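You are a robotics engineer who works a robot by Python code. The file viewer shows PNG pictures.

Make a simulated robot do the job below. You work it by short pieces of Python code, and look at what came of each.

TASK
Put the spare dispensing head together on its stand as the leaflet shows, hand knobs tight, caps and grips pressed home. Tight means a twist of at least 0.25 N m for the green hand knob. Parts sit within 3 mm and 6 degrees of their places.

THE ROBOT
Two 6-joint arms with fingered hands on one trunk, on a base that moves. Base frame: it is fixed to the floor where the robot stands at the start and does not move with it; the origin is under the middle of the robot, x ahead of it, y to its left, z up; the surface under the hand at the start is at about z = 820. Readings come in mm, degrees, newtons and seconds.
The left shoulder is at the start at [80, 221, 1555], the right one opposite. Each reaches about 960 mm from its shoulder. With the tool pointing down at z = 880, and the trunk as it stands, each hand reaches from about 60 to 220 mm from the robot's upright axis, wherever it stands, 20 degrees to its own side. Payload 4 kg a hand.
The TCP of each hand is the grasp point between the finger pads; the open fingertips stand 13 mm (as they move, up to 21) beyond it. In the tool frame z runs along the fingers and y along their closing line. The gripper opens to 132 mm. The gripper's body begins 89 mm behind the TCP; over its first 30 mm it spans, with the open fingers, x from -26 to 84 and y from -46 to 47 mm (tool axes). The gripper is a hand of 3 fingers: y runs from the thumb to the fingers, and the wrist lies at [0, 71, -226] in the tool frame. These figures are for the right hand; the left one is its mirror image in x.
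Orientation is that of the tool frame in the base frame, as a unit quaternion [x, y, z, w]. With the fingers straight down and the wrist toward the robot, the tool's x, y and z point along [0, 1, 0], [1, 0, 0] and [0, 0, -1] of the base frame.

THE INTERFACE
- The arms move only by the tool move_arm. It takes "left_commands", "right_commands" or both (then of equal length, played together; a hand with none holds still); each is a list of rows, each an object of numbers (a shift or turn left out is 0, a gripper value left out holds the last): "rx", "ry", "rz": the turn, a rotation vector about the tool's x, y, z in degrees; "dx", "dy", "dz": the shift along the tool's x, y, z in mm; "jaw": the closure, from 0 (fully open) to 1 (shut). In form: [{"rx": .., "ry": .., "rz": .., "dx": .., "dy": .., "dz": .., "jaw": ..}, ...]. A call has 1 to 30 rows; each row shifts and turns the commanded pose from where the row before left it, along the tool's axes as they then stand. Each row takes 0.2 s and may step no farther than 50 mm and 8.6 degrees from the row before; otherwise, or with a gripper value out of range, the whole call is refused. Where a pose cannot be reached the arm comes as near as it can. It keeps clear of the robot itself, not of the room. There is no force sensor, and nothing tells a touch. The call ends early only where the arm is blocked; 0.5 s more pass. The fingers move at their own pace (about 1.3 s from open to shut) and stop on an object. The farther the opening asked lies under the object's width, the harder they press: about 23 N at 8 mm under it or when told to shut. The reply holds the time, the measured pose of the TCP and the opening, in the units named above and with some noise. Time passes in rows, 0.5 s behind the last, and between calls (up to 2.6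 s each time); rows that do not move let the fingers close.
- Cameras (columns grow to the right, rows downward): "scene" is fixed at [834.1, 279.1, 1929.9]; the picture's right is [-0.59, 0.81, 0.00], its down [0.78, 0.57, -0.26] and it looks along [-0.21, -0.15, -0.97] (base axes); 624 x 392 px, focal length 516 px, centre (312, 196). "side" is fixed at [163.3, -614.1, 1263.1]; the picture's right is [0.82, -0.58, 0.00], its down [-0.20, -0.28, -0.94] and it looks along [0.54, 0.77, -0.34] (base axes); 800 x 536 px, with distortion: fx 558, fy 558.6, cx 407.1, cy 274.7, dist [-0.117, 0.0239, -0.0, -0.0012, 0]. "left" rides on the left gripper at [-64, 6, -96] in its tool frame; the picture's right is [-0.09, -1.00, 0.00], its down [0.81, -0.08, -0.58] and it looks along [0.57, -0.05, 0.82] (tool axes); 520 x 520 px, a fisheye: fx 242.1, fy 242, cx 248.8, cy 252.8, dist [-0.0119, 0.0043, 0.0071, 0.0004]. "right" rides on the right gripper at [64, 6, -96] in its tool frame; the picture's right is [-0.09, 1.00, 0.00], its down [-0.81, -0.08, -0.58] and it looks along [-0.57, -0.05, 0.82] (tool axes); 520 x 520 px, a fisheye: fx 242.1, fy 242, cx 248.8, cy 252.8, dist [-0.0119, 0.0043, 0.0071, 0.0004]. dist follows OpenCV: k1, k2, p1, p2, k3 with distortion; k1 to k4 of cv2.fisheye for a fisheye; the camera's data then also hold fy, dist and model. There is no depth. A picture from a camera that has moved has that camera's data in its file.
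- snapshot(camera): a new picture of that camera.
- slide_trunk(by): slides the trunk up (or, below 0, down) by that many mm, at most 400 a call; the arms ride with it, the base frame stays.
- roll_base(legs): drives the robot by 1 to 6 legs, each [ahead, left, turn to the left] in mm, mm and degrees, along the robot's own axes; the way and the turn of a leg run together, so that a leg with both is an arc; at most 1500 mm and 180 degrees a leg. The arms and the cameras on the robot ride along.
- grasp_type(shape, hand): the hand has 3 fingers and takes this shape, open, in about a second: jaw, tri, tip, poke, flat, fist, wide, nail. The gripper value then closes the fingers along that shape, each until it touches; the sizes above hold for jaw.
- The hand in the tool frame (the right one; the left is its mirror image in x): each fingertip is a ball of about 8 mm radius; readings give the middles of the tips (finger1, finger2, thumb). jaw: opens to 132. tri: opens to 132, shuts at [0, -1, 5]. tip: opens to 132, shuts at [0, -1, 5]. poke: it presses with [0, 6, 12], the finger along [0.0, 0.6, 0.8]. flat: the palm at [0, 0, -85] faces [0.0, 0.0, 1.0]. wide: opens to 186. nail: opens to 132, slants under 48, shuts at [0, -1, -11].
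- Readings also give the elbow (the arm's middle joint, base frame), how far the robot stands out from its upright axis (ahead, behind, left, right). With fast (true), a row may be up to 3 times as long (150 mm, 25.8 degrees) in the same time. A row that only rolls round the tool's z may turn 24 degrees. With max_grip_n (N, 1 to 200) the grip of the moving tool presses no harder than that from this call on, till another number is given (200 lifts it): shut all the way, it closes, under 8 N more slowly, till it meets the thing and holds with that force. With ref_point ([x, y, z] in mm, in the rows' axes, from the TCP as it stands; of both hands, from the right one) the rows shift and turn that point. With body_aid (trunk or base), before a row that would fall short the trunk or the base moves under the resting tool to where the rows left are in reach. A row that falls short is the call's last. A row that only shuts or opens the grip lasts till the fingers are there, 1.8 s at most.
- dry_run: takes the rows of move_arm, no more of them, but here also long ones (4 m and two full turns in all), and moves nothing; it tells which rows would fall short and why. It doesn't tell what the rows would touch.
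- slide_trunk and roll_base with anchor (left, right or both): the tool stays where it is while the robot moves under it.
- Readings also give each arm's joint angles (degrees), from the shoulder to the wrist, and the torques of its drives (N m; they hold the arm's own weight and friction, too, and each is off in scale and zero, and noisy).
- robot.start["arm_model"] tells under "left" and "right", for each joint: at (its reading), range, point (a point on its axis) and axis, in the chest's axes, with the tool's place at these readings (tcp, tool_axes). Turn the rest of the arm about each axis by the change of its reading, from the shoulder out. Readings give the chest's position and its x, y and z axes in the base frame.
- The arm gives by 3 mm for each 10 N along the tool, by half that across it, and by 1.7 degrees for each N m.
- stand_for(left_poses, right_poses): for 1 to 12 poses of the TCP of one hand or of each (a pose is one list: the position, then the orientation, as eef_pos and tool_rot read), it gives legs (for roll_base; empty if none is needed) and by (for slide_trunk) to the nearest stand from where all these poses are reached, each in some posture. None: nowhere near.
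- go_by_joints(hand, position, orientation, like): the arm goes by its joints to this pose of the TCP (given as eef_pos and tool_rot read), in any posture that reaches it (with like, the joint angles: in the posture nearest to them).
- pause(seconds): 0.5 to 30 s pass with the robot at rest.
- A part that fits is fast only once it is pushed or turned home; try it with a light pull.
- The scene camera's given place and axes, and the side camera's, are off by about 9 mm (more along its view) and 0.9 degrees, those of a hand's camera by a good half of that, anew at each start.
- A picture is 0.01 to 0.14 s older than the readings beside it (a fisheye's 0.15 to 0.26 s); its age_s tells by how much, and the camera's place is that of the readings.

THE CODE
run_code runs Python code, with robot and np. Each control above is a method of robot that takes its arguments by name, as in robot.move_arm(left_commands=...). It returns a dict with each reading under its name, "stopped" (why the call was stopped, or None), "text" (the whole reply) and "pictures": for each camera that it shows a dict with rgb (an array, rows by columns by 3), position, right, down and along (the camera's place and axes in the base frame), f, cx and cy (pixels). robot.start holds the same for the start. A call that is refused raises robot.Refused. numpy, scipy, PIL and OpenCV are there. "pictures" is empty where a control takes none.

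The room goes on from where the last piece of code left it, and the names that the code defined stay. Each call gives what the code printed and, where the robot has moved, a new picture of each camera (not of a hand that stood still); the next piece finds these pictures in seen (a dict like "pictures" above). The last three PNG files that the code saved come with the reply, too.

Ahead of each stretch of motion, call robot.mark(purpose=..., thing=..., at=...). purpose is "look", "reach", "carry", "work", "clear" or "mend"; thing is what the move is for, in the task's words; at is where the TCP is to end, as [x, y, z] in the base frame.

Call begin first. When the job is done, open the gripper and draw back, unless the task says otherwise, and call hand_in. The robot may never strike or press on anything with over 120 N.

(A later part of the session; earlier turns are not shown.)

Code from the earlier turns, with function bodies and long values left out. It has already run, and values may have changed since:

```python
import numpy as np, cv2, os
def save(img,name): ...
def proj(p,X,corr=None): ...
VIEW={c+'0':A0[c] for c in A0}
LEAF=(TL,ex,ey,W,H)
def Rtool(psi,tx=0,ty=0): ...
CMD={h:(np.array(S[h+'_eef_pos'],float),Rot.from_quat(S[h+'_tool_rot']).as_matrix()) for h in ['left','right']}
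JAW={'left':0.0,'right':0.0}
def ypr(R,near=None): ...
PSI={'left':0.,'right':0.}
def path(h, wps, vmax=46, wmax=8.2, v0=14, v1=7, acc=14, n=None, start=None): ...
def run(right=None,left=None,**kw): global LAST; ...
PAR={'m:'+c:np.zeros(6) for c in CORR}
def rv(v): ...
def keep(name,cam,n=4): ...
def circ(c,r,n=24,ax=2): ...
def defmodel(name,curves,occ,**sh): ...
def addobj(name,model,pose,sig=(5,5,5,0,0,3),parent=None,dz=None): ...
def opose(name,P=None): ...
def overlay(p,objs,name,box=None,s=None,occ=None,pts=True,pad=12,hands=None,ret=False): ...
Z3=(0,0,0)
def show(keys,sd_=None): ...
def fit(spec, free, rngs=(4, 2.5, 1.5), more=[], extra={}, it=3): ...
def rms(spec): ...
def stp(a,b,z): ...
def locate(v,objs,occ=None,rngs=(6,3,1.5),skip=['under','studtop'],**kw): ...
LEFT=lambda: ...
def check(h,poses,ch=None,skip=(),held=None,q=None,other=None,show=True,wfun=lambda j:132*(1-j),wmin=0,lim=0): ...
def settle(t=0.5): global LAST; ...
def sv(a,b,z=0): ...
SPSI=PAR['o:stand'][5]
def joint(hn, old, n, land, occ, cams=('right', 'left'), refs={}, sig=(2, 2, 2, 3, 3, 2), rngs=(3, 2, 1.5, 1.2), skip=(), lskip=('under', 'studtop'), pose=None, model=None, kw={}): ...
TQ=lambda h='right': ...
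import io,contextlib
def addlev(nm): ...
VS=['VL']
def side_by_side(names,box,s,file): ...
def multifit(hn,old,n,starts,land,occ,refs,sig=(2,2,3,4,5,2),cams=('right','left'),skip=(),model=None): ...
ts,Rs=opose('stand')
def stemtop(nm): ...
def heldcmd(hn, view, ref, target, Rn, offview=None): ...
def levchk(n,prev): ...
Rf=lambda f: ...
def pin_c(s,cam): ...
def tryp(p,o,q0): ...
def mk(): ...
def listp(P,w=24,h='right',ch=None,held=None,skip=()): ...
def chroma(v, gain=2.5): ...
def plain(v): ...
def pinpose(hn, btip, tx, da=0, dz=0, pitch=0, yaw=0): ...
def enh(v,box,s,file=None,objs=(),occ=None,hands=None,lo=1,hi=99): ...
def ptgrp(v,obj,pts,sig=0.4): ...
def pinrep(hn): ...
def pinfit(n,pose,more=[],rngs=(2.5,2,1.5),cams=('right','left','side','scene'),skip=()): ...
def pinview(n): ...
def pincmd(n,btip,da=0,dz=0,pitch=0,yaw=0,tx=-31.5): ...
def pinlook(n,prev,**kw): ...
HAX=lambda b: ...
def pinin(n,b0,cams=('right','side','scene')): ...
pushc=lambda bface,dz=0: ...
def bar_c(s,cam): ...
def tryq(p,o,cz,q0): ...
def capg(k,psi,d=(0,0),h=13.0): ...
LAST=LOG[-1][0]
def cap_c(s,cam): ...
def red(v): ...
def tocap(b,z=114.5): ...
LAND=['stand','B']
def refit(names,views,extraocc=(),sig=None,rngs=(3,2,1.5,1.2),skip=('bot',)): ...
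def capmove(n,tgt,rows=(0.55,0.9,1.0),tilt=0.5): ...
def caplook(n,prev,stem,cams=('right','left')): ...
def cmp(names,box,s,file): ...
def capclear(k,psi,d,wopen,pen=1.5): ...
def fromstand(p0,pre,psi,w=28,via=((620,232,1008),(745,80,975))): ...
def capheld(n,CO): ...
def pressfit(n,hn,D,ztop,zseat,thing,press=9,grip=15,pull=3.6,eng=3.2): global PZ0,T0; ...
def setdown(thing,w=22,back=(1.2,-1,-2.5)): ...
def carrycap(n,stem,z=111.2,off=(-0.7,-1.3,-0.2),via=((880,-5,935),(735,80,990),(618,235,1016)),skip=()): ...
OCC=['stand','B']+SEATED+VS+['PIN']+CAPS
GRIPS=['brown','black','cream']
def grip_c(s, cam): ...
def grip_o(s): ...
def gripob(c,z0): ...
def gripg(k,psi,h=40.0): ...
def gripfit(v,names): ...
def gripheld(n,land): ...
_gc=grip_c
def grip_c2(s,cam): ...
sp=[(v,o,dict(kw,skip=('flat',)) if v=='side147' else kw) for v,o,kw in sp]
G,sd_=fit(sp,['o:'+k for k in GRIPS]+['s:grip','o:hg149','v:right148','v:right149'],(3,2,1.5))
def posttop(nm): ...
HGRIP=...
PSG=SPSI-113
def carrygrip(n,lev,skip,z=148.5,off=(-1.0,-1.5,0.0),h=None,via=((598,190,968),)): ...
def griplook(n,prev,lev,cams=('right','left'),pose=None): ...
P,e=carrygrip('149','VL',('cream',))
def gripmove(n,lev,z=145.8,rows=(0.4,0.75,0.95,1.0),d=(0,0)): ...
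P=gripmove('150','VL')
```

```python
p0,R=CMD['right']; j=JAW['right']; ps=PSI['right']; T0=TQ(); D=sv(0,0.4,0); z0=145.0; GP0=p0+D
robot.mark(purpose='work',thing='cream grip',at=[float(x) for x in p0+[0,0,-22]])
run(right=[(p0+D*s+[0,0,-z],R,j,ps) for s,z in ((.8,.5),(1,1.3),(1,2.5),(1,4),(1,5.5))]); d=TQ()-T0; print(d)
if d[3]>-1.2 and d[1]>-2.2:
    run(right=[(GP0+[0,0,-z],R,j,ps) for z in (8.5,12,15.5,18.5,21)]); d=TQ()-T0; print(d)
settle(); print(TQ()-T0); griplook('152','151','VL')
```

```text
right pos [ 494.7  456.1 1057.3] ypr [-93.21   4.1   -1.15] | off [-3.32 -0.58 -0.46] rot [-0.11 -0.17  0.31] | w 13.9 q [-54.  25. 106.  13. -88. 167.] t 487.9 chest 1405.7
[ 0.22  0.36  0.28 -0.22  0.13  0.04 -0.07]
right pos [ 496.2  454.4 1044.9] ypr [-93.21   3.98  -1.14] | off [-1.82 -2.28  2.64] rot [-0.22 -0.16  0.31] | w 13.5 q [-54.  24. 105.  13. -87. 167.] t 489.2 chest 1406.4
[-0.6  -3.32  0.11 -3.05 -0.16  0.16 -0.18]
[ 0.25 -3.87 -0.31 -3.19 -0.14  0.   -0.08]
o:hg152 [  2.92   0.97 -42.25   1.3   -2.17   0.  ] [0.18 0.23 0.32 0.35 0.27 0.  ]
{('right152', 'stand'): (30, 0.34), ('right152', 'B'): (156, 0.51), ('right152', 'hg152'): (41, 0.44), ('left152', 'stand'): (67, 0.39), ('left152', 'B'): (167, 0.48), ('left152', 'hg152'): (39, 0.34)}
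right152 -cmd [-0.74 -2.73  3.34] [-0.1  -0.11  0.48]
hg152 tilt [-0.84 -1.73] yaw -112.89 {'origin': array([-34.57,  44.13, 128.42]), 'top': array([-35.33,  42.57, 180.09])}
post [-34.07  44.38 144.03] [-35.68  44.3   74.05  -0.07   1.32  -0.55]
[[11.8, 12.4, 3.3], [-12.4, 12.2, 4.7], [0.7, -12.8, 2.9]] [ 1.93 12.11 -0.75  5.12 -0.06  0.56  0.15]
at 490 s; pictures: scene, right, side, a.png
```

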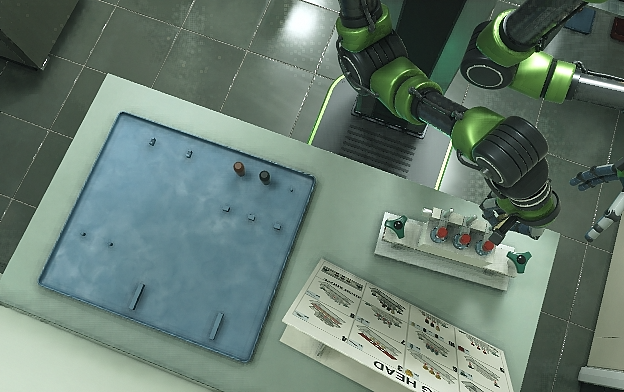

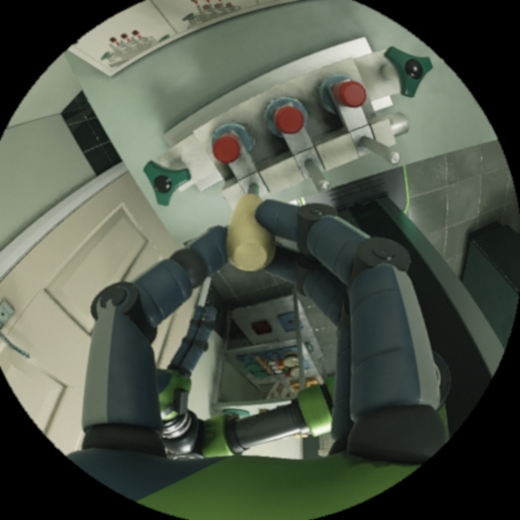

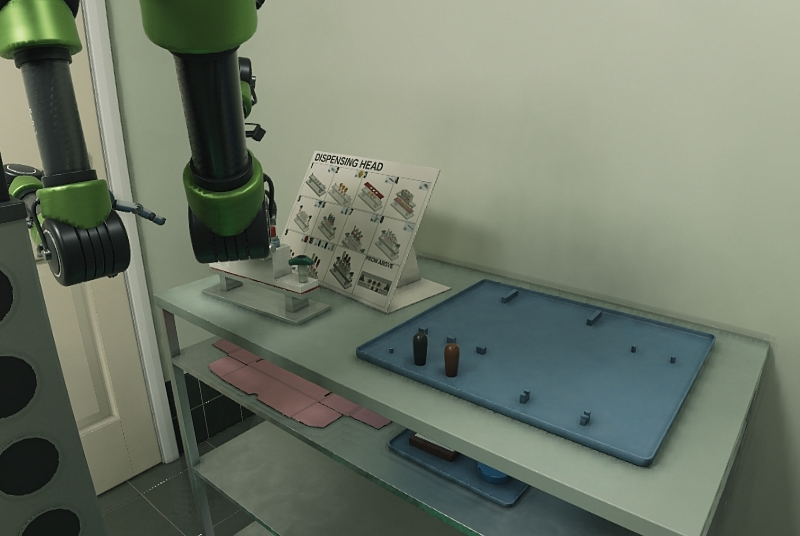

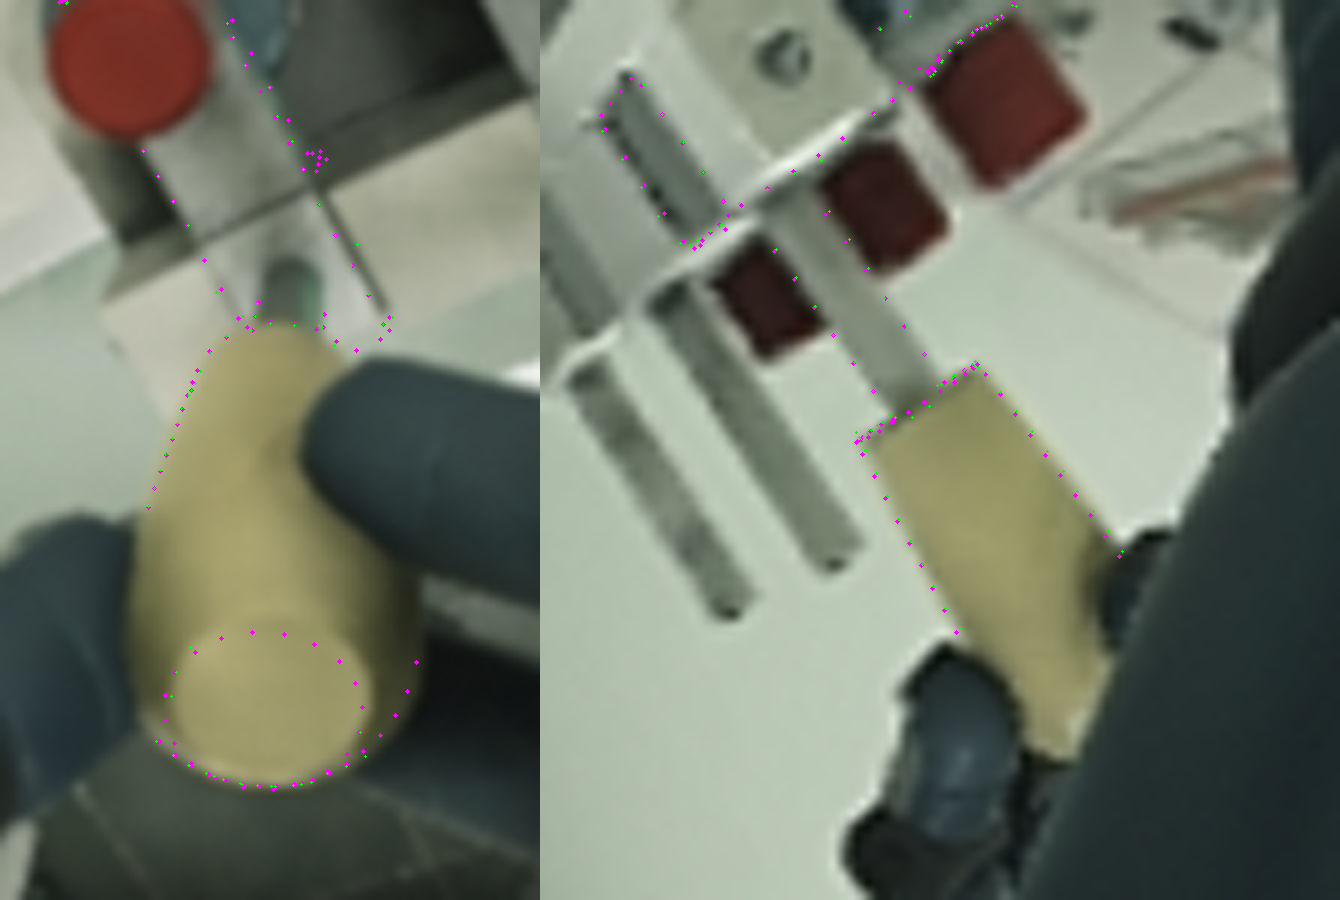

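```python
GP1=GP0+sv(1.0,1.3,0)
run(right=[(GP0+(GP1-GP0)*s+[0,0,-z],R,j,ps) for s,z in ((.6,21),(1,21.5),(1,23),(1,24.5),(1,26))],max_grip_n=18); settle(); print(TQ()-T0); griplook('153','152','VL')
```

```text
right pos [ 496.9  457.7 1043.7] ypr [-93.1    4.33  -1.03] | off [-1.62 -0.54  6.44] rot [ 0.12 -0.29  0.42] | w 13.8 q [-54.  24. 104.  13. -86. 167.] t 490.9 chest 1406.6
[ 1.29 -7.36 -0.28 -5.11 -0.7  -0.47 -0.44]
o:hg153 [  4.33   1.28 -40.05   1.61  -2.91   0.  ] [0.16 0.2  0.31 0.33 0.24 0.  ]
{('right153', 'stand'): (32, 0.38), ('right153', 'B'): (163, 0.52), ('right153', 'hg153'): (48, 0.53), ('left153', 'stand'): (69, 0.39), ('left153', 'B'): (158, 0.43), ('left153', 'hg153'): (36, 0.29)}
right153 -cmd [-1.34 -2.36  6.81] [ 0.06 -0.08  0.49]
hg153 tilt [-0.87 -1.11] yaw -112.88 {'origin': array([-34.26,  44.52, 128.97]), 'top': array([-35.04,  43.52, 180.65])}
post [-33.91  43.91 144.07] [-35.26  44.37  74.09   0.37   1.11  -0.39]
[[12.1, 13.8, 5.1], [-11.8, 11.8, 4.8], [0.0, -12.1, 1.5]] [ 2.97  8.62 -0.72  3.2  -0.62  0.09 -0.21]
at 491 s; pictures: scene, side, a.png
```

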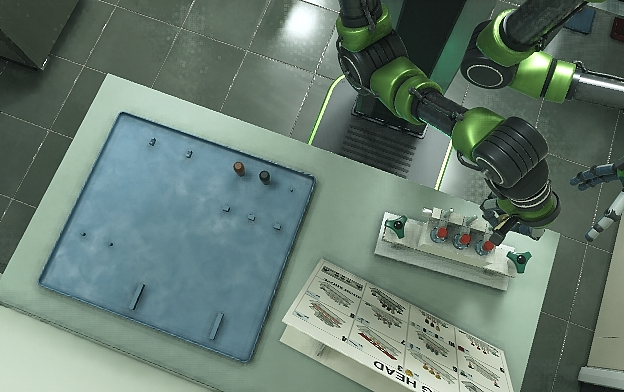

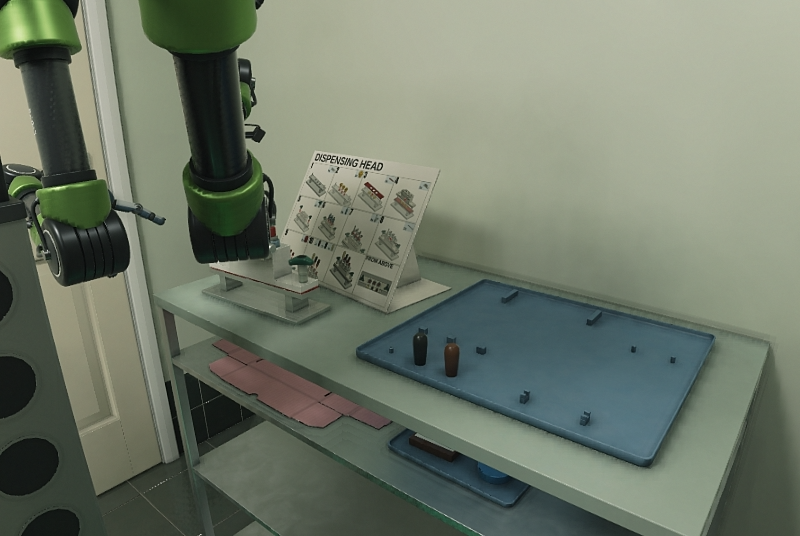

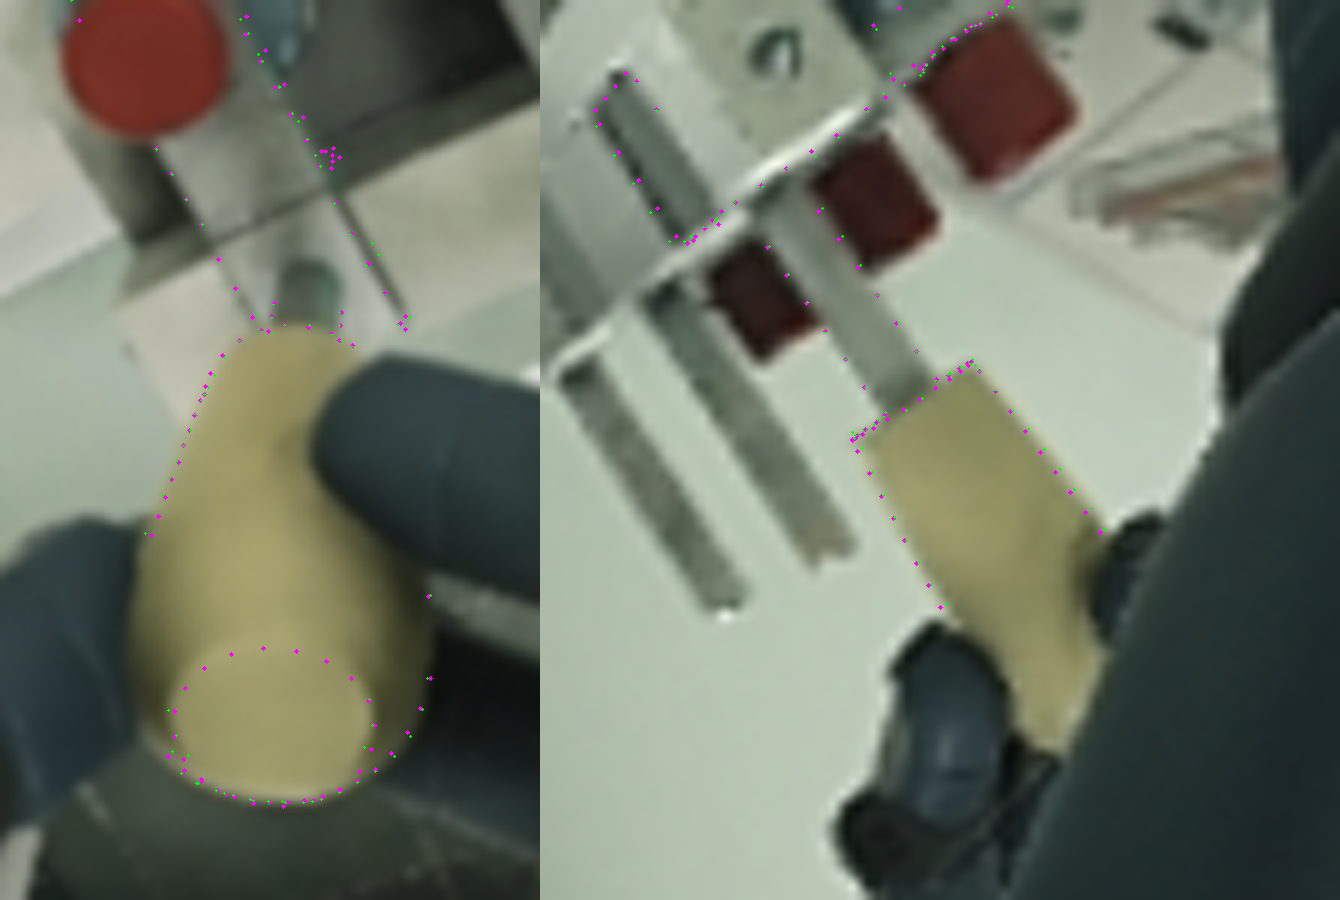

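```python
run(right=[(GP1+[0,0,-z],R,j,ps) for z in (22.5,18.5,15,12.5,11.3)]); settle(); print(TQ()-T0); griplook('154','153','VL')
```

```text
right pos [ 498.6  459.6 1052.6] ypr [-93.21   4.1   -1.15] | off [0.08 1.36 0.64] rot [-0.11 -0.17  0.31] | w 13.3 q [-54.  25. 105.  13. -87. 167.] t 493.2 chest 1406.3
[ 0.24 -1.01 -0.06 -0.04 -0.08  0.11 -0.22]
o:hg154 [  3.81   0.93 -40.87   0.26  -1.76   0.  ] [0.16 0.21 0.32 0.32 0.23 0.  ]
{('right154', 'stand'): (32, 0.35), ('right154', 'B'): (158, 0.55), ('right154', 'hg154'): (47, 0.49), ('left154', 'stand'): (64, 0.36), ('left154', 'B'): (158, 0.45), ('left154', 'hg154'): (35, 0.46)}
right154 -cmd [-0.63 -1.79  0.7 ] [-0.04 -0.05  0.48]
hg154 tilt [ 0.   -2.61] yaw -112.88 {'origin': array([-33.57,  45.43, 136.79]), 'top': array([-33.57,  43.08, 188.43])}
post [-33.64  45.03 144.35] [-35.2   44.32  74.37  -0.59   1.27  -0.2 ]
[[12.1, 13.8, 5.1], [-11.8, 11.8, 4.8], [0.0, -12.1, 1.5]] [ 1.92 14.97 -0.5   8.27  0.    0.67  0.01]
at 494 s; pictures: scene, right, side, a.png
```

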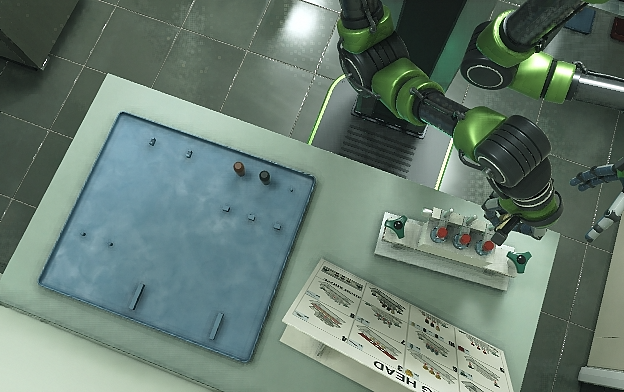

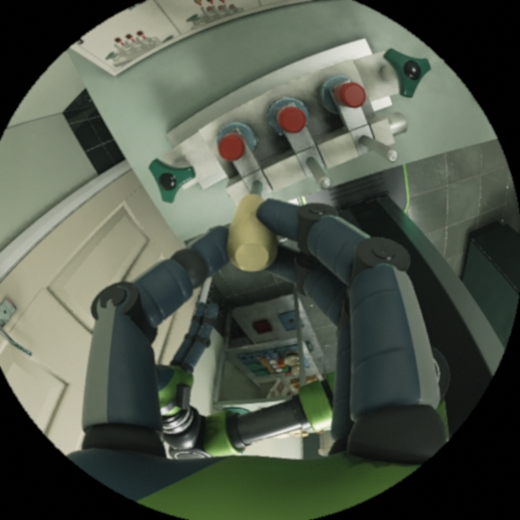

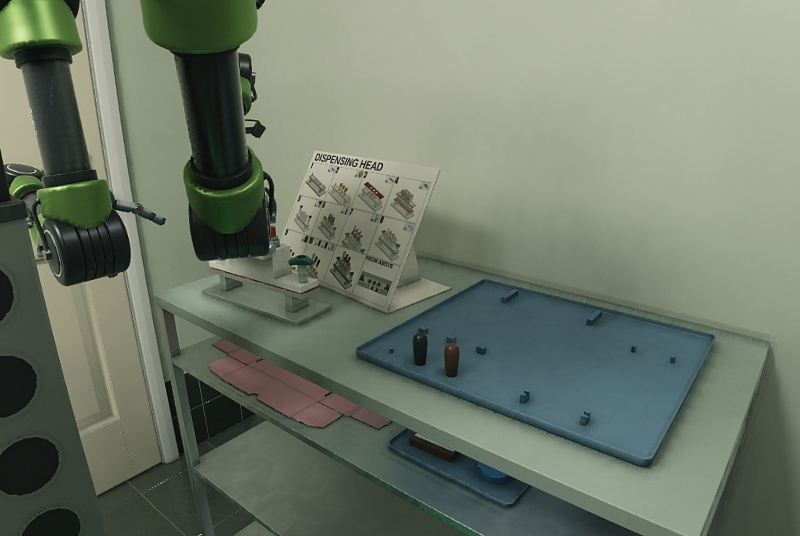

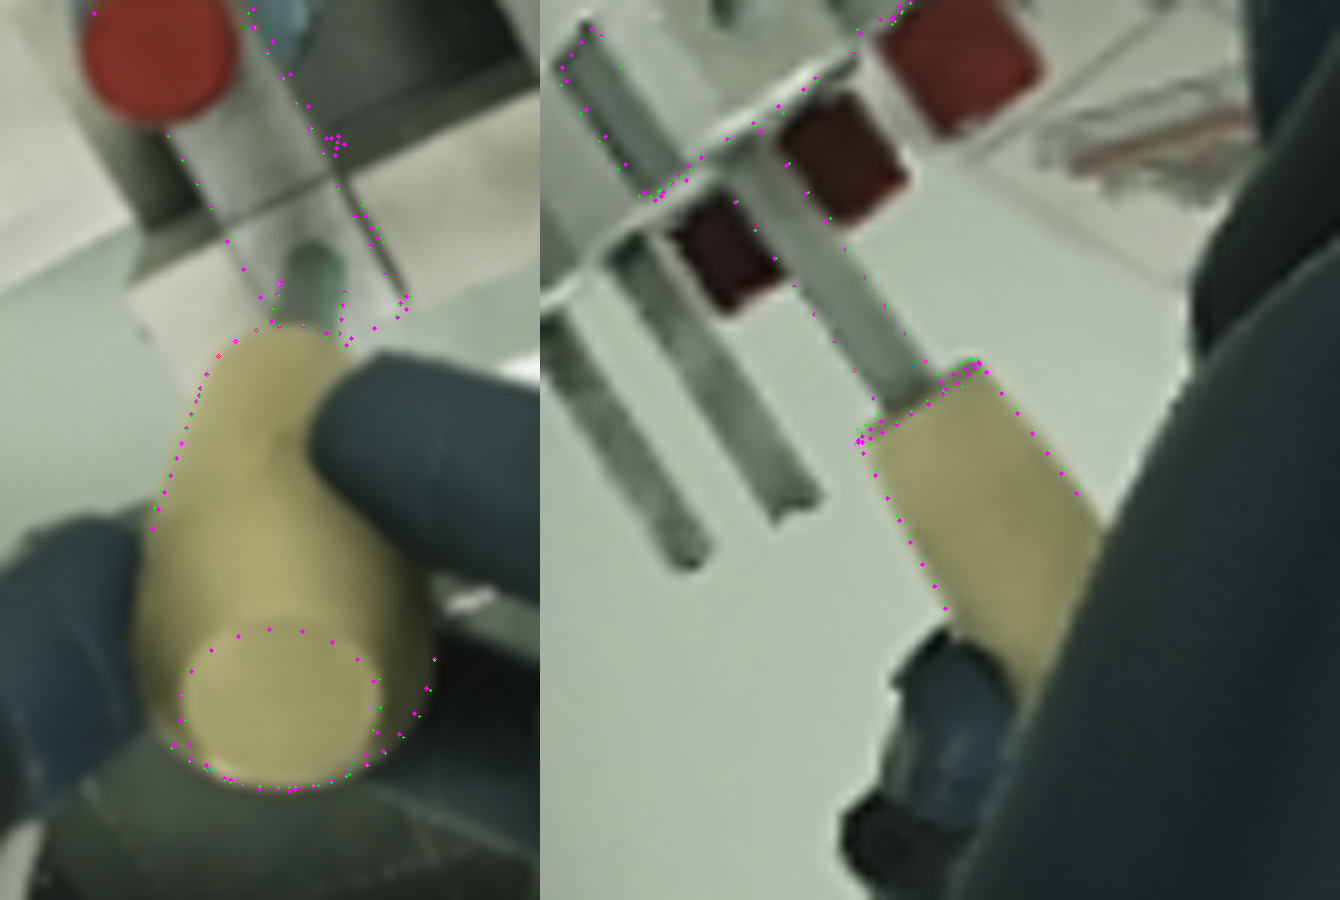

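```python
import inspect
print(CMD['right'][0],ypr(CMD['right'][1],PSI['right']),JAW, T0, TQ(), LAST['right_fingertips'])
print([k for k in VIEW if not k[-1].isdigit() or int(''.join(c for c in k if c.isdigit()))<25])
import os; print(os.listdir('/tmp'))
```

```text
[ 498.52  458.24 1051.96] [-93.53   4.19  -1.32] {'left': 0.0, 'right': 0.9318181818181819} [ 1.68 15.98 -0.44  8.31  0.08  0.56  0.23] [ 1.92 14.97 -0.5   8.27  0.    0.67  0.01] [[12.1, 13.8, 5.1], [-11.8, 11.8, 4.8], [0.0, -12.1, 1.5]]
['scene0', 'side0', 'left0', 'right0', 'left1', 'right1', 'scene1', 'side1', 'left2', 'right2', 'scene2', 'side2', 'left3', 'right3', 'scene3', 'side3', 'right4', 'right5', 'left5', 'right6', 'left6', 'right7', 'scene7', 'side7', 'right8', 'right9', 'left9', 'right10', 'left10', 'right11a', 'right11', 'left11', 'right12', 'left12', 'right13', 'right14', 'left14', 'right15', 'right15b', 'left15b', 'right16', 'side16', 'right17', 'side17', 'scene17', 'left17', 'right18', 'side18', 'scene18', 'right19', 'right20', 'right21', 'right22', 'right23', 'side23', 'scene23', 'right24', 'left24', 'scene24', 'side24', 'left41b', 'left43b']
['a.png', 'c.png', 'scene.png', 'side.png', 'b.png', 'right.png']
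at 494 s; pictures: none, as the robot has not moved
```

```python
for cam in ('right','left','side','scene'): keep(cam+'155',cam,3)
save(np.hstack([cv2.resize(VIEW[c+'155']['rgb'],None,fx=1.5,fy=1.5,interpolation=cv2.INTER_CUBIC) for c in ('right','left')]),'/tmp/a.png')
save(cv2.resize(VIEW['side155']['rgb'],None,fx=1.8,fy=1.8,interpolation=cv2.INTER_CUBIC),'/tmp/b.png')
```

```text
at 494 s; pictures: a.png, b.png
```

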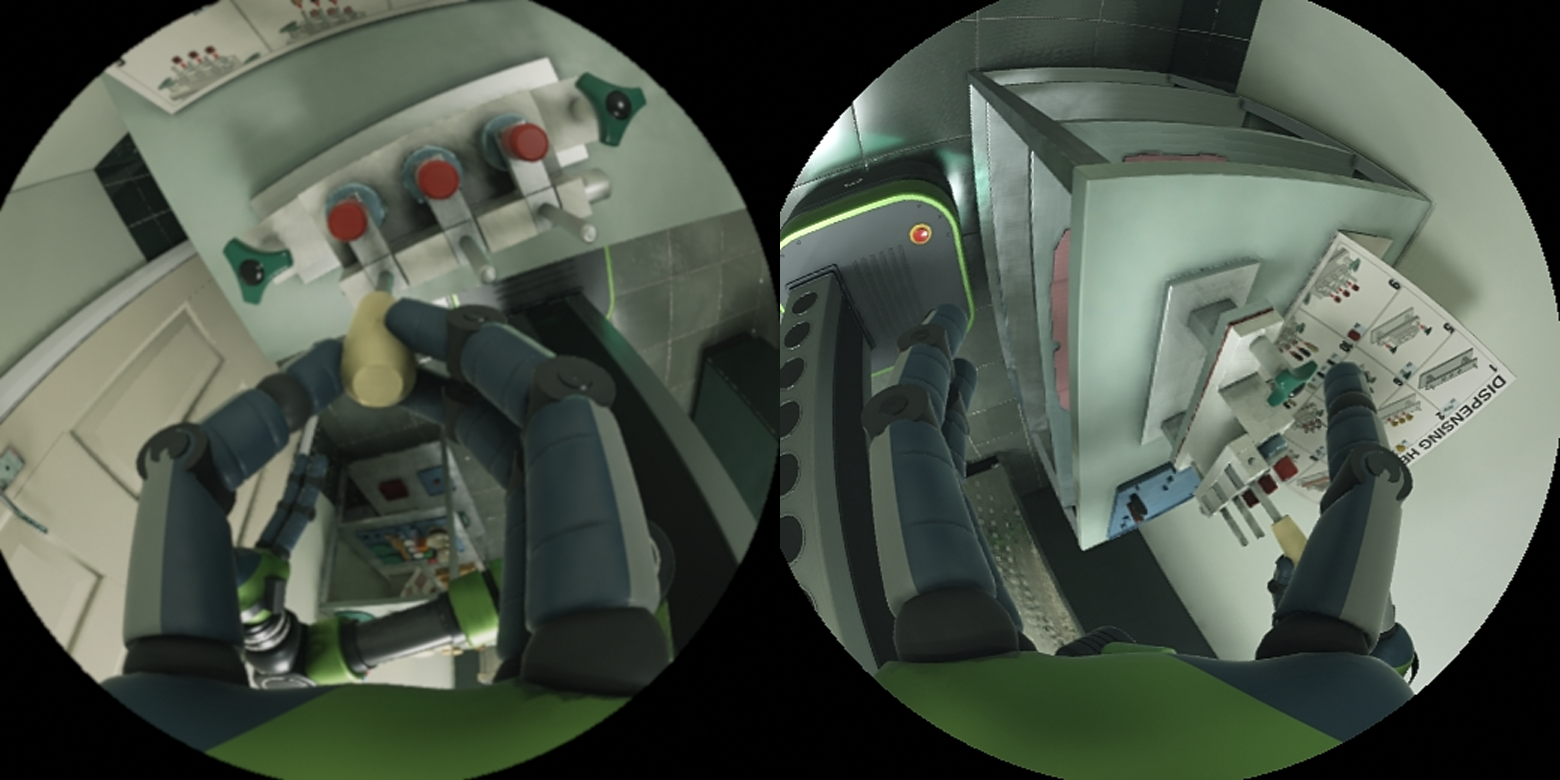

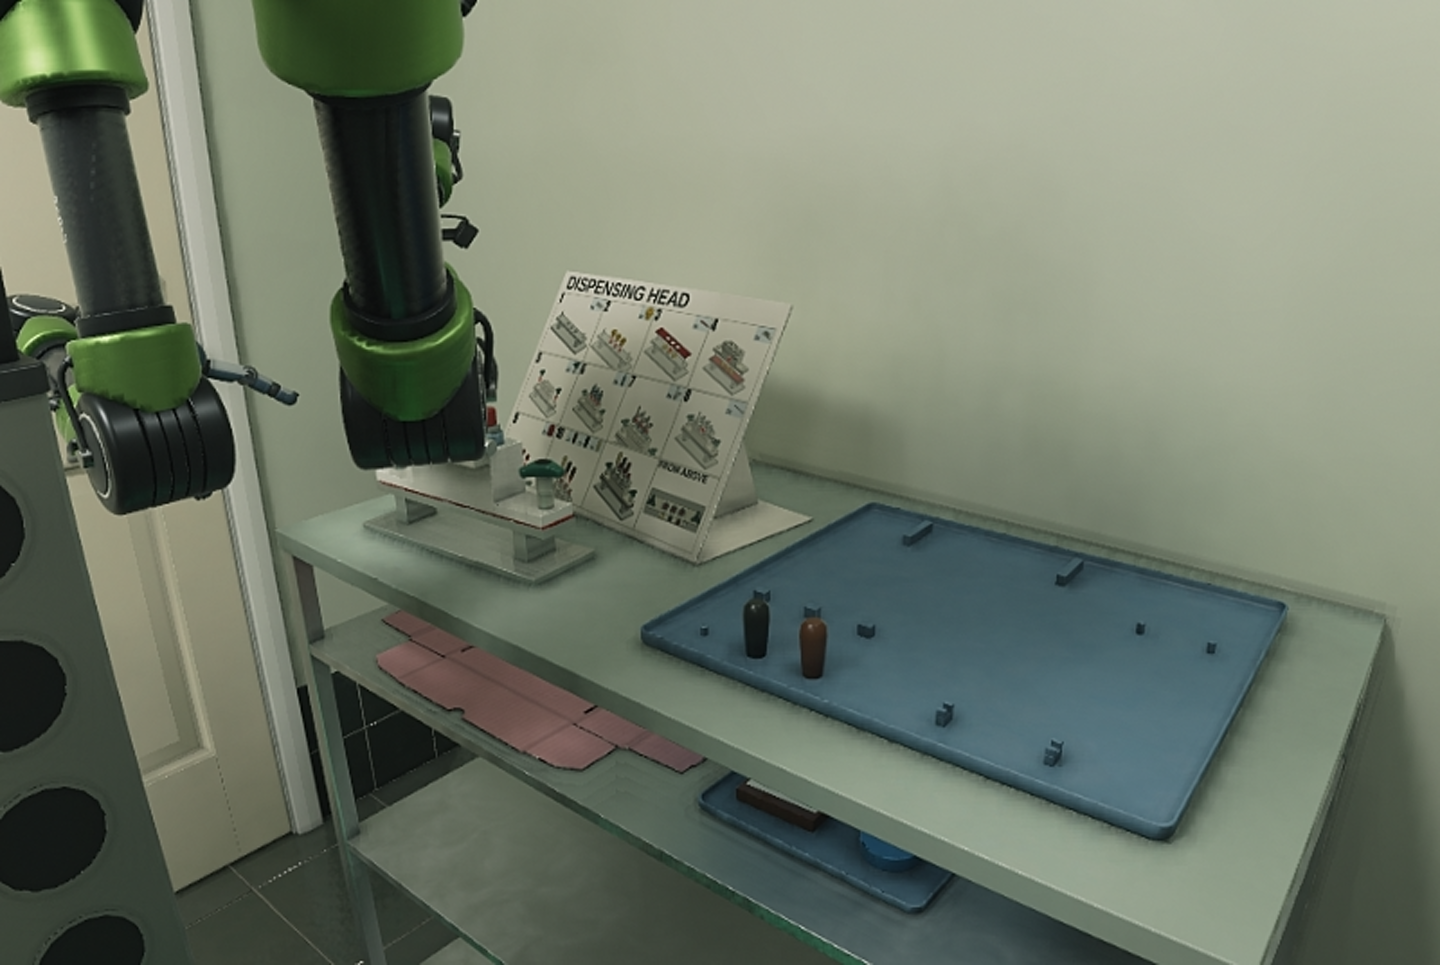

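```python
pt=np.array([690,300,868.]); res=[]
for k,p in VIEW.items():
    if p['cam'] in('left','right'):
        try:
            u=proj(p,np.array([pt,pt+[0,0,10],pt+[-2,10,0]])); 
            if np.hypot(u[0,0]-250,u[0,1]-252)<230:
                a=abs(np.cross(u[1]-u[0],u[2]-u[0])); res.append((round(float(a),1),k,u[0].round(0)))
        except Exception as e: pass
res.sort(key=lambda x:-x[0]); print(res[:25])
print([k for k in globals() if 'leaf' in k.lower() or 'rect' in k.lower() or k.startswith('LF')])
```

```text
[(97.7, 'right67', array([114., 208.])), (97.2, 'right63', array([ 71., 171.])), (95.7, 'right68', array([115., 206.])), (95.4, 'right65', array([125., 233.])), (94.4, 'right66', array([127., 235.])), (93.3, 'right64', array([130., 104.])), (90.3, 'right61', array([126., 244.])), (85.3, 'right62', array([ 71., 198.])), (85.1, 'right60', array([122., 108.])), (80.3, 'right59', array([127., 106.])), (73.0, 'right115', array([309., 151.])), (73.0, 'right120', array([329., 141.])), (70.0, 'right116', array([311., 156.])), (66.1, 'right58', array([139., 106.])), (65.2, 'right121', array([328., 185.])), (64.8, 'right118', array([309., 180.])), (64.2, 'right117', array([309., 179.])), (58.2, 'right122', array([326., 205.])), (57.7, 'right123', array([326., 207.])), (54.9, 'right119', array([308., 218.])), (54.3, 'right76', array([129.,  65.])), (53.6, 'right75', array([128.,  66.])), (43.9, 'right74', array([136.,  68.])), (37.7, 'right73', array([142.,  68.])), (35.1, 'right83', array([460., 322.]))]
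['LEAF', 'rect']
at 494 s; pictures: none, as the robot has not moved
```

```python
print(LEAF)
save(np.vstack([np.hstack([VIEW[k]['rgb'] for k in ks]) for ks in (('right67','right63','right64'),('right115','right120','right121'))]),'/tmp/a.png')
```

```text
(array([ 793.93,  648.73, 1089.07]), array([ 0.16, -0.99, -0.01]), array([-0.49, -0.05, -0.87]), np.float64(411.9810599189837), np.float64(301.9079909623854))
at 494 s; pictures: a.png
```

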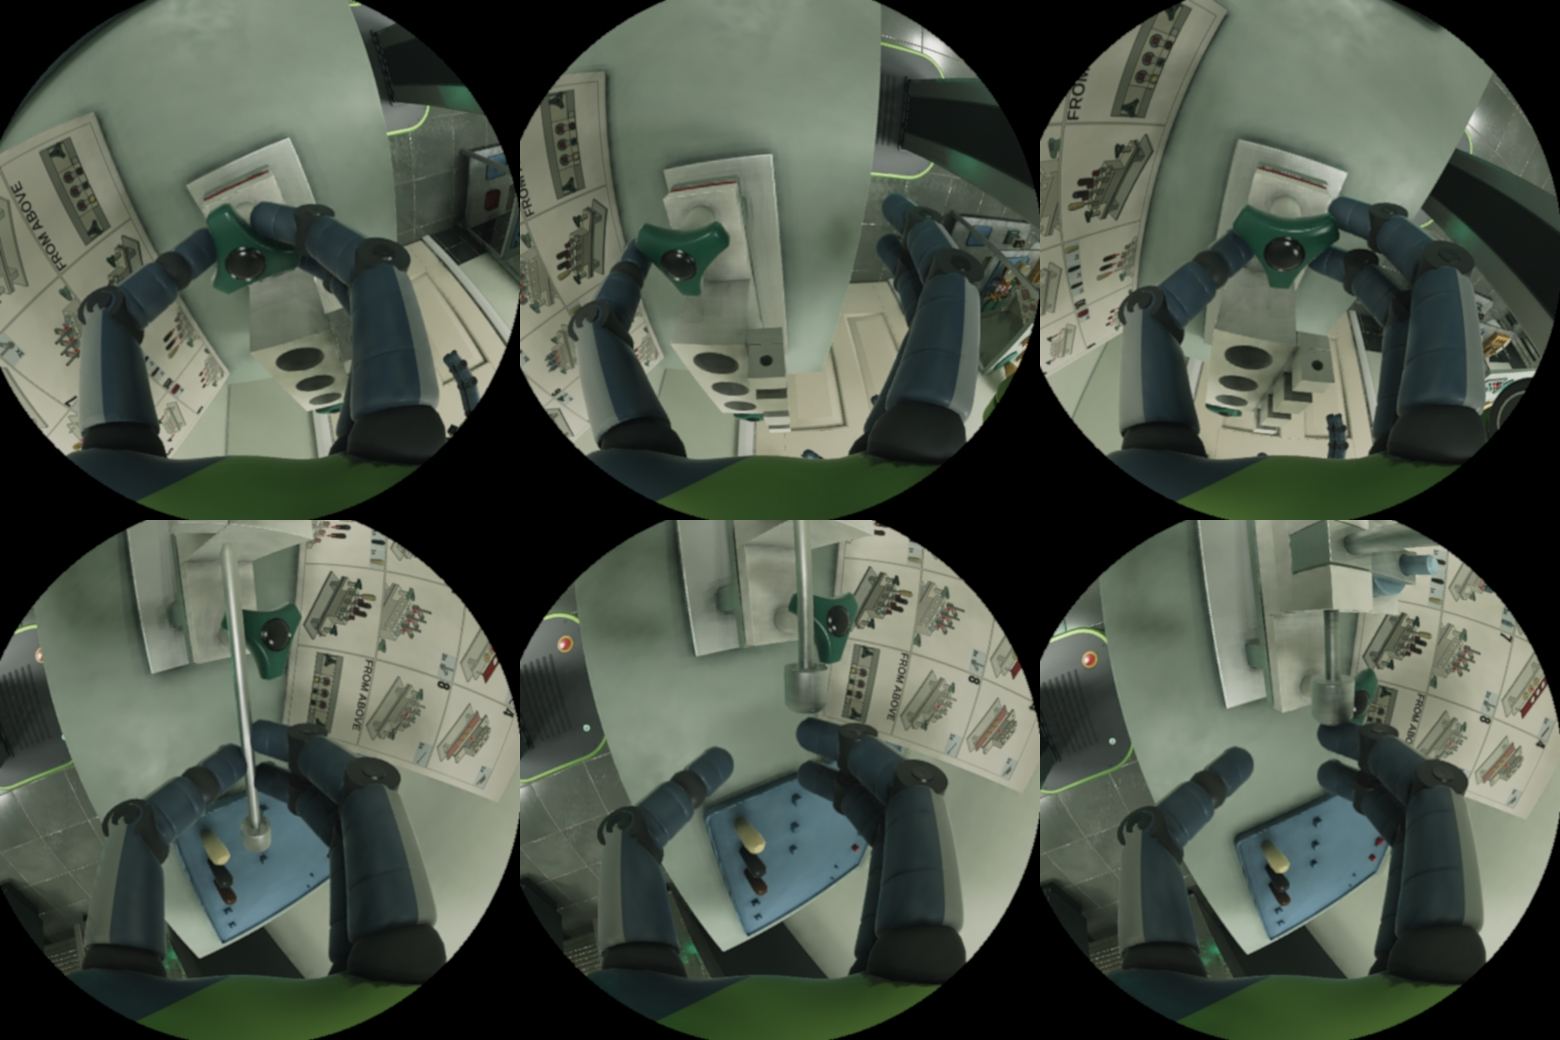

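```python
def leafrect(k,u0,u1,v0,v1,s=5):
    o,ex,ey,W,H=LEAF; U,V=np.meshgrid(np.arange(u0,u1,1/s),np.arange(v0,v1,1/s)); X=o+U[...,None]*ex+V[...,None]*ey
    uv=proj(VIEW[k],X.reshape(-1,3)).reshape(*U.shape,2).astype(np.float32)
    a=cv2.remap(VIEW[k]['rgb'],uv[...,0]-.5,uv[...,1]-.5,cv2.INTER_CUBIC).astype(np.float32); l,h=np.percentile(a,1),np.percentile(a,99.5)
    return np.clip((a-l)/(h-l)*255,0,255).astype(np.uint8)
save(np.vstack([leafrect(k,90,320,195,305,5) for k in ('right64','right60')]),'/tmp/a.png')
save(np.vstack([leafrect(k,90,320,195,305,5) for k in ('right59','right76')]),'/tmp/b.png')
```

```text
at 494 s; pictures: a.png, b.png
```

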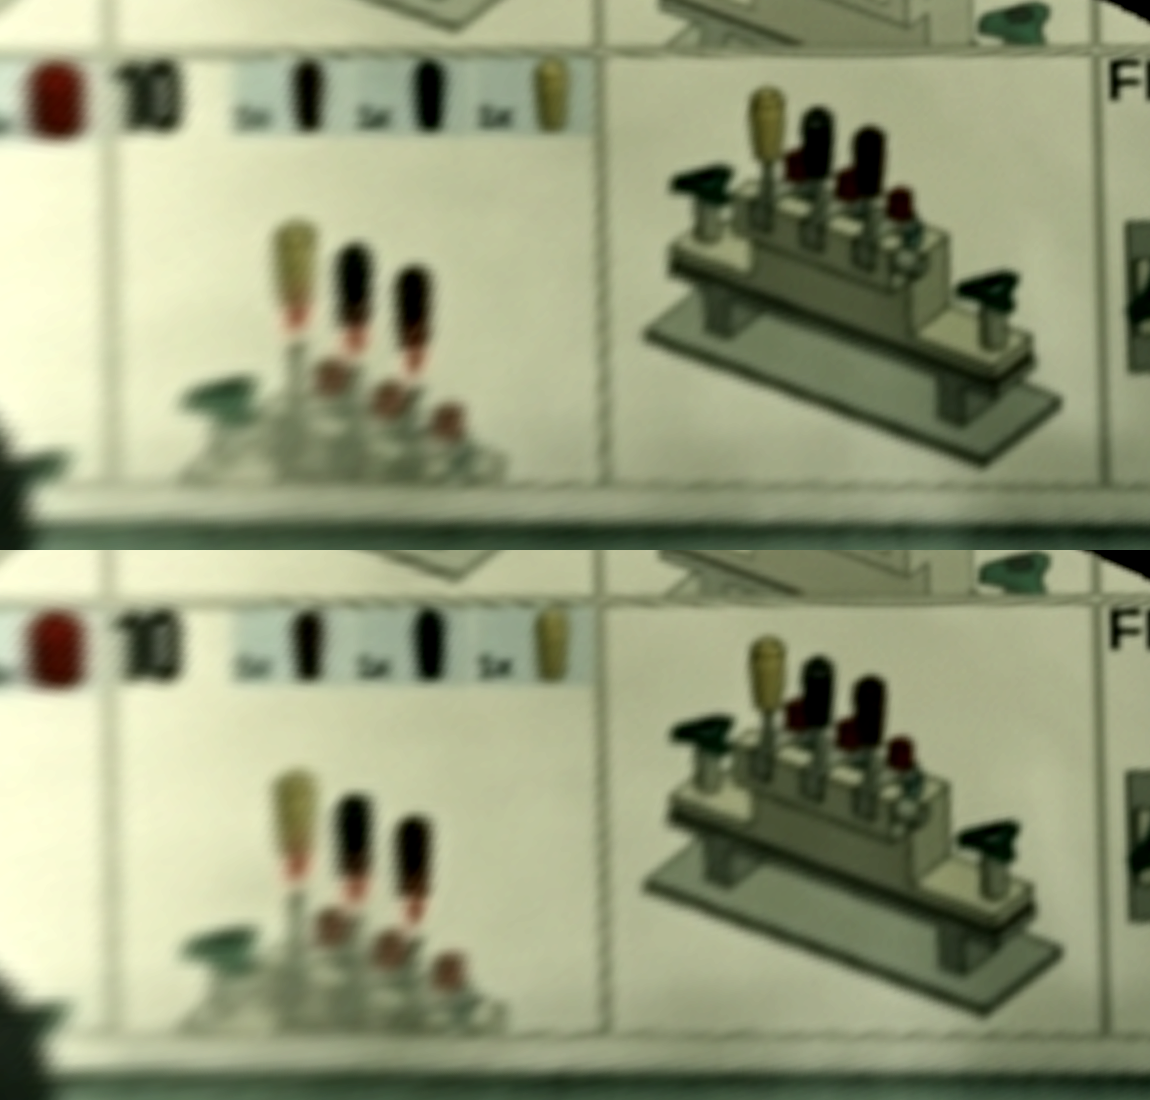

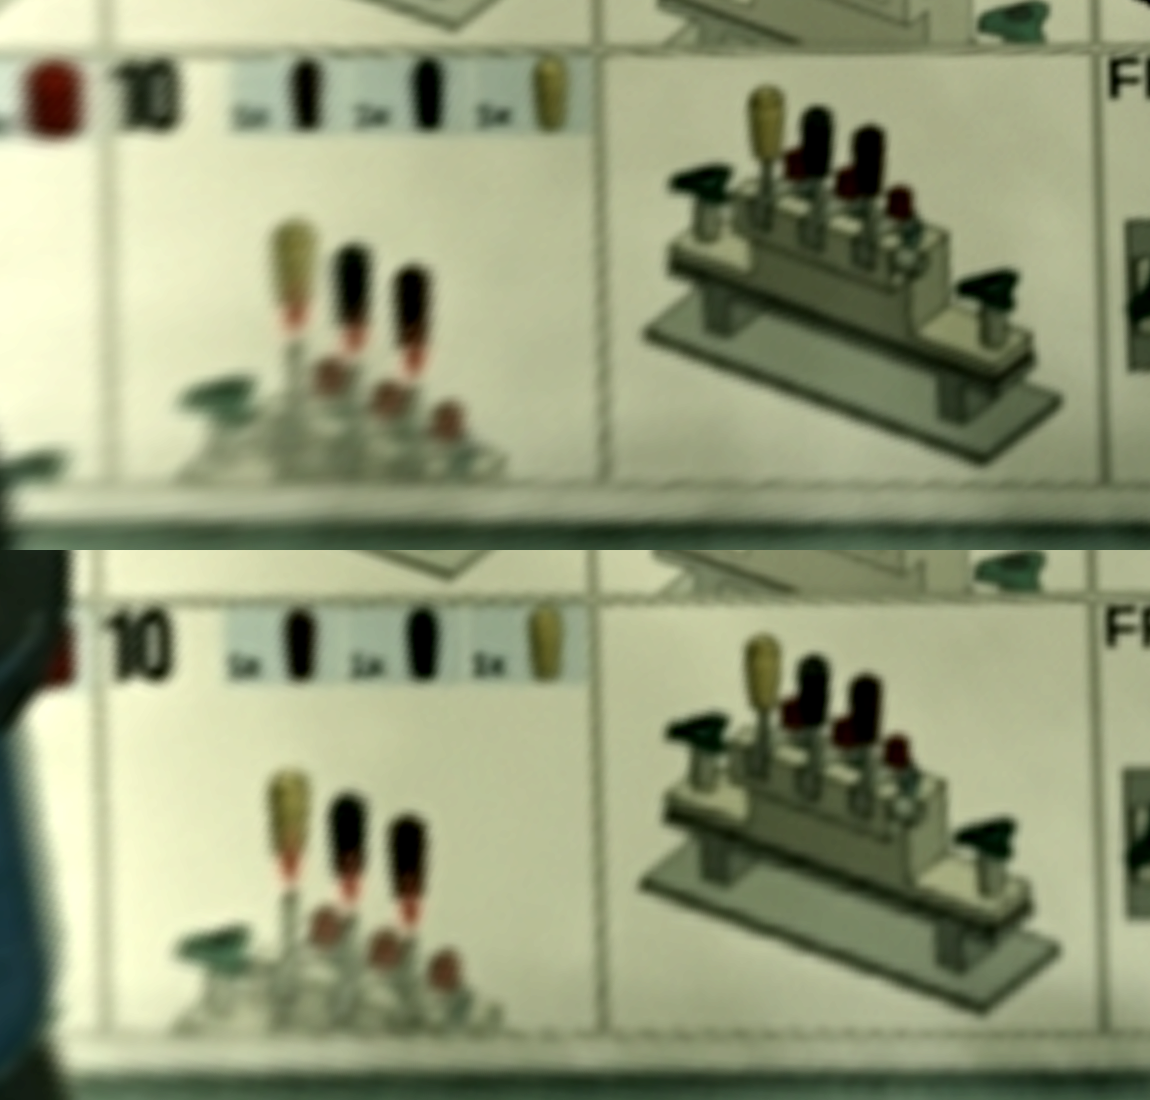

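```python
griplook('156','154','VL')
print(PAR['o:hg156'].round(2)); to,Ro=opose('hg156'); print((Rs.T@(to-ts)).round(2), np.degrees((Rs.T@Ro)[:2,2]).round(2), np.degrees((Rs.T@opose('VL')[1])[:2,2]).round(2))
print(GP0,GP1,PAR['o:PIN'].round(2),PAR['o:VL'].round(2))
```

```text
o:hg156 [  3.77   0.89 -40.88   0.2   -1.71   0.  ] [0.16 0.21 0.33 0.32 0.23 0.  ]
{('right156', 'stand'): (31, 0.34), ('right156', 'B'): (156, 0.56), ('right156', 'hg156'): (47, 0.49), ('left156', 'stand'): (64, 0.37), ('left156', 'B'): (159, 0.45), ('left156', 'hg156'): (35, 0.46)}
right156 -cmd [-0.62 -1.83  0.67] [-0.03 -0.05  0.48]
hg156 tilt [ 0.03 -2.68] yaw -112.88 {'origin': array([-33.59,  45.44, 136.75]), 'top': array([-33.57,  43.03, 188.39])}
post [-33.58  44.69 144.31] [-35.01  44.38  74.33  -0.26   1.17  -0.15]
[[12.1, 13.8, 5.1], [-11.8, 11.8, 4.8], [0.0, -12.1, 1.5]] [ 1.92 14.97 -0.5   8.27  0.    0.67  0.01]
[  3.77   0.89 -40.88   0.2   -1.71   0.  ]
[-33.62  45.25 136.89] [ 0.02 -2.76] [1.17 0.25]
[ 498.02  456.68 1063.26] [ 498.52  458.24 1063.26] [-36.4  -68.2   84.2    0.    -0.01  89.99] [-35.01  44.38  74.33  -0.26   1.17  -0.15]
at 494 s; pictures: a.png
```

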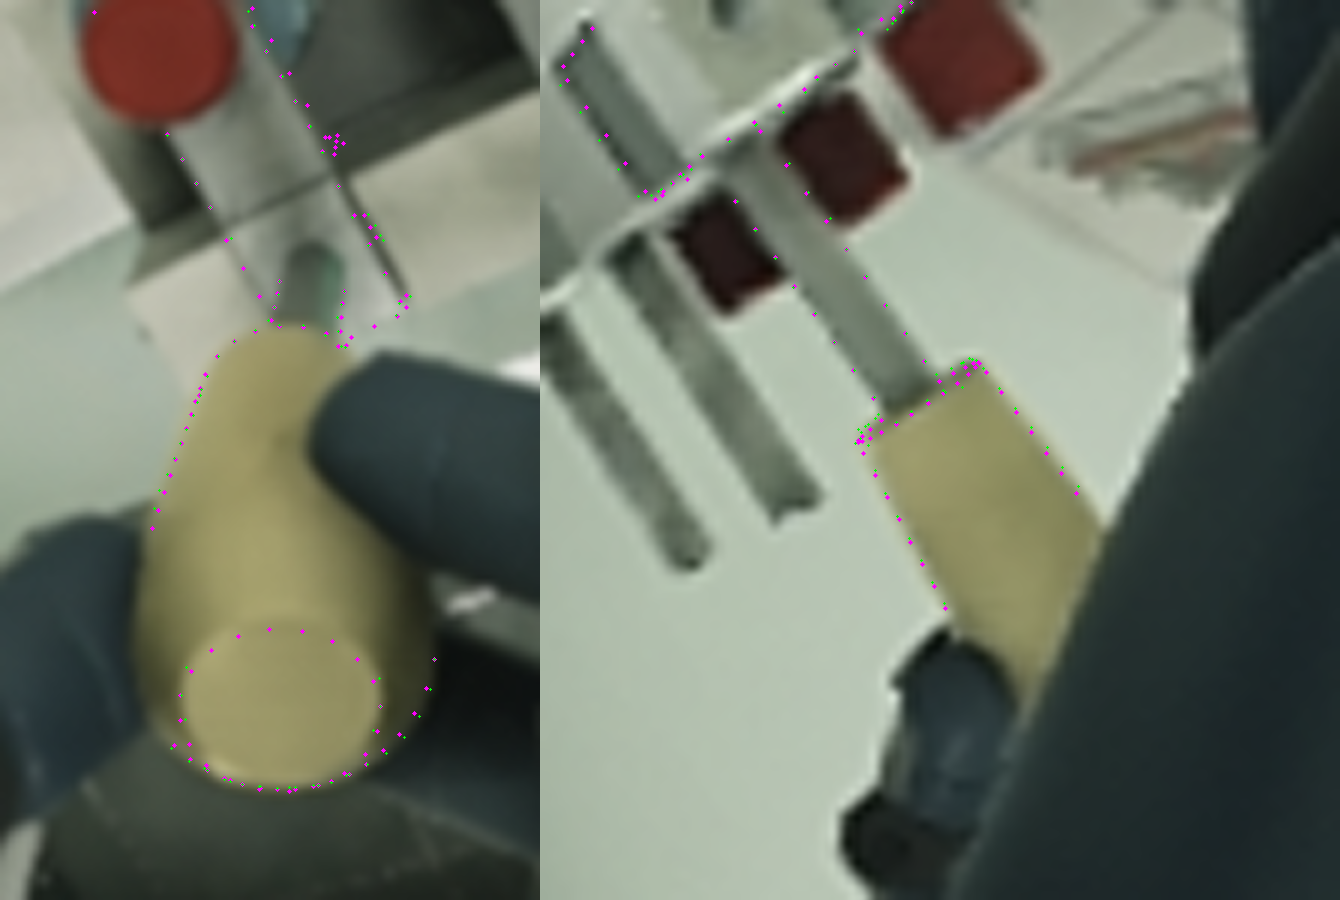

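```python
P=gripmove('156','VL',z=130.5,rows=(0.35,0.7,1.0),d=(-0.2,0))
listp(P,w=16,skip=GRIPS)
for p in P: print(p[0].round(2),ypr(p[1],p[3]).round(2))
print(robot.start['arm_model']['right'] if False else '')
```

```text
right 3 rows; ik err 0.0 margin (5.0, 'row', 0, 'J', 5) dq 1 qend [-54.  27. 101.  12. -88. 167.] [('VLp', (15.6, 2)), ('VMp', (25.3, 2)), ('CL', (49.7, 2)), ('CM', (53.6, 2)), ('PLs', (54.5, 2))]
[ 499.  459. 1050.] [-94.   3.  -1.] [-53.  26. 103.  13. -88. 167.] m 5 VLp 19.1
[ 498.  459. 1047.] [-94.   2.  -1.] [-53.  26. 102.  13. -88. 167.] m 5 VLp 17.2
[ 498.  460. 1045.] [-94.   1.  -1.] [-54.  27. 101.  12. -88. 167.] m 5 VLp 15.6
[ 498.51  458.77 1049.7 ] [-93.52   3.14  -1.21]
[ 498.49  459.3  1047.43] [-93.51   2.08  -1.1 ]
[ 498.47  459.82 1045.47] [-93.51   1.18  -1.01]

at 494 s; pictures: none, as the robot has not moved
```

```python
robot.mark(purpose='mend',thing='cream grip',at=[float(x) for x in P[-1][0]])
run(right=P,max_grip_n=24); print(TQ()-T0); settle()
griplook('157','156','VL')
to,Ro=opose('hg157'); print((Rs.T@(to-ts)).round(2), np.degrees((Rs.T@Ro)[:2,2]).round(2), np.degrees((Rs.T@opose('VL')[1])[:2,2]).round(2))
```

```text
right pos [ 496.3  459.5 1045. ] ypr [-93.21   1.13  -0.6 ] | off [-2.17 -0.32 -0.47] rot [-0.07 -0.4   0.29] | w 13.0 q [-55.  26. 103.  12. -89. 167.] t 494.7 chest 1406.3
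[ 0.54  0.73  0.23 -0.51 -0.03  0.13 -0.13]
o:hg157 [  3.57   1.1  -41.17   0.84  -1.94   0.  ] [0.18 0.27 0.31 0.37 0.25 0.  ]
{('right157', 'stand'): (31, 0.31), ('right157', 'B'): (142, 0.51), ('right157', 'hg157'): (44, 0.51), ('left157', 'stand'): (64, 0.44), ('left157', 'B'): (165, 0.46), ('left157', 'hg157'): (37, 0.28)}
right157 -cmd [-1.95 -1.5  -0.  ] [-0.12 -0.31  0.48]
hg157 tilt [0.2  0.85] yaw -112.84 {'origin': array([-34.44,  45.62, 129.41]), 'top': array([-34.27,  46.39, 181.1 ])}
post [-33.91  45.22 143.99] [-35.24  44.69  74.01  -0.43   1.09   0.19]
[[12.8, 12.9, 4.8], [-11.8, 11.8, 4.8], [-0.6, -12.7, 3.1]] [ 2.16 16.27 -0.45  8.15 -0.01  0.71  0.05]
[-34.4   45.47 129.76] [0.22 0.77] [1.09 0.43]
at 495 s; pictures: scene, right, side, a.png
```

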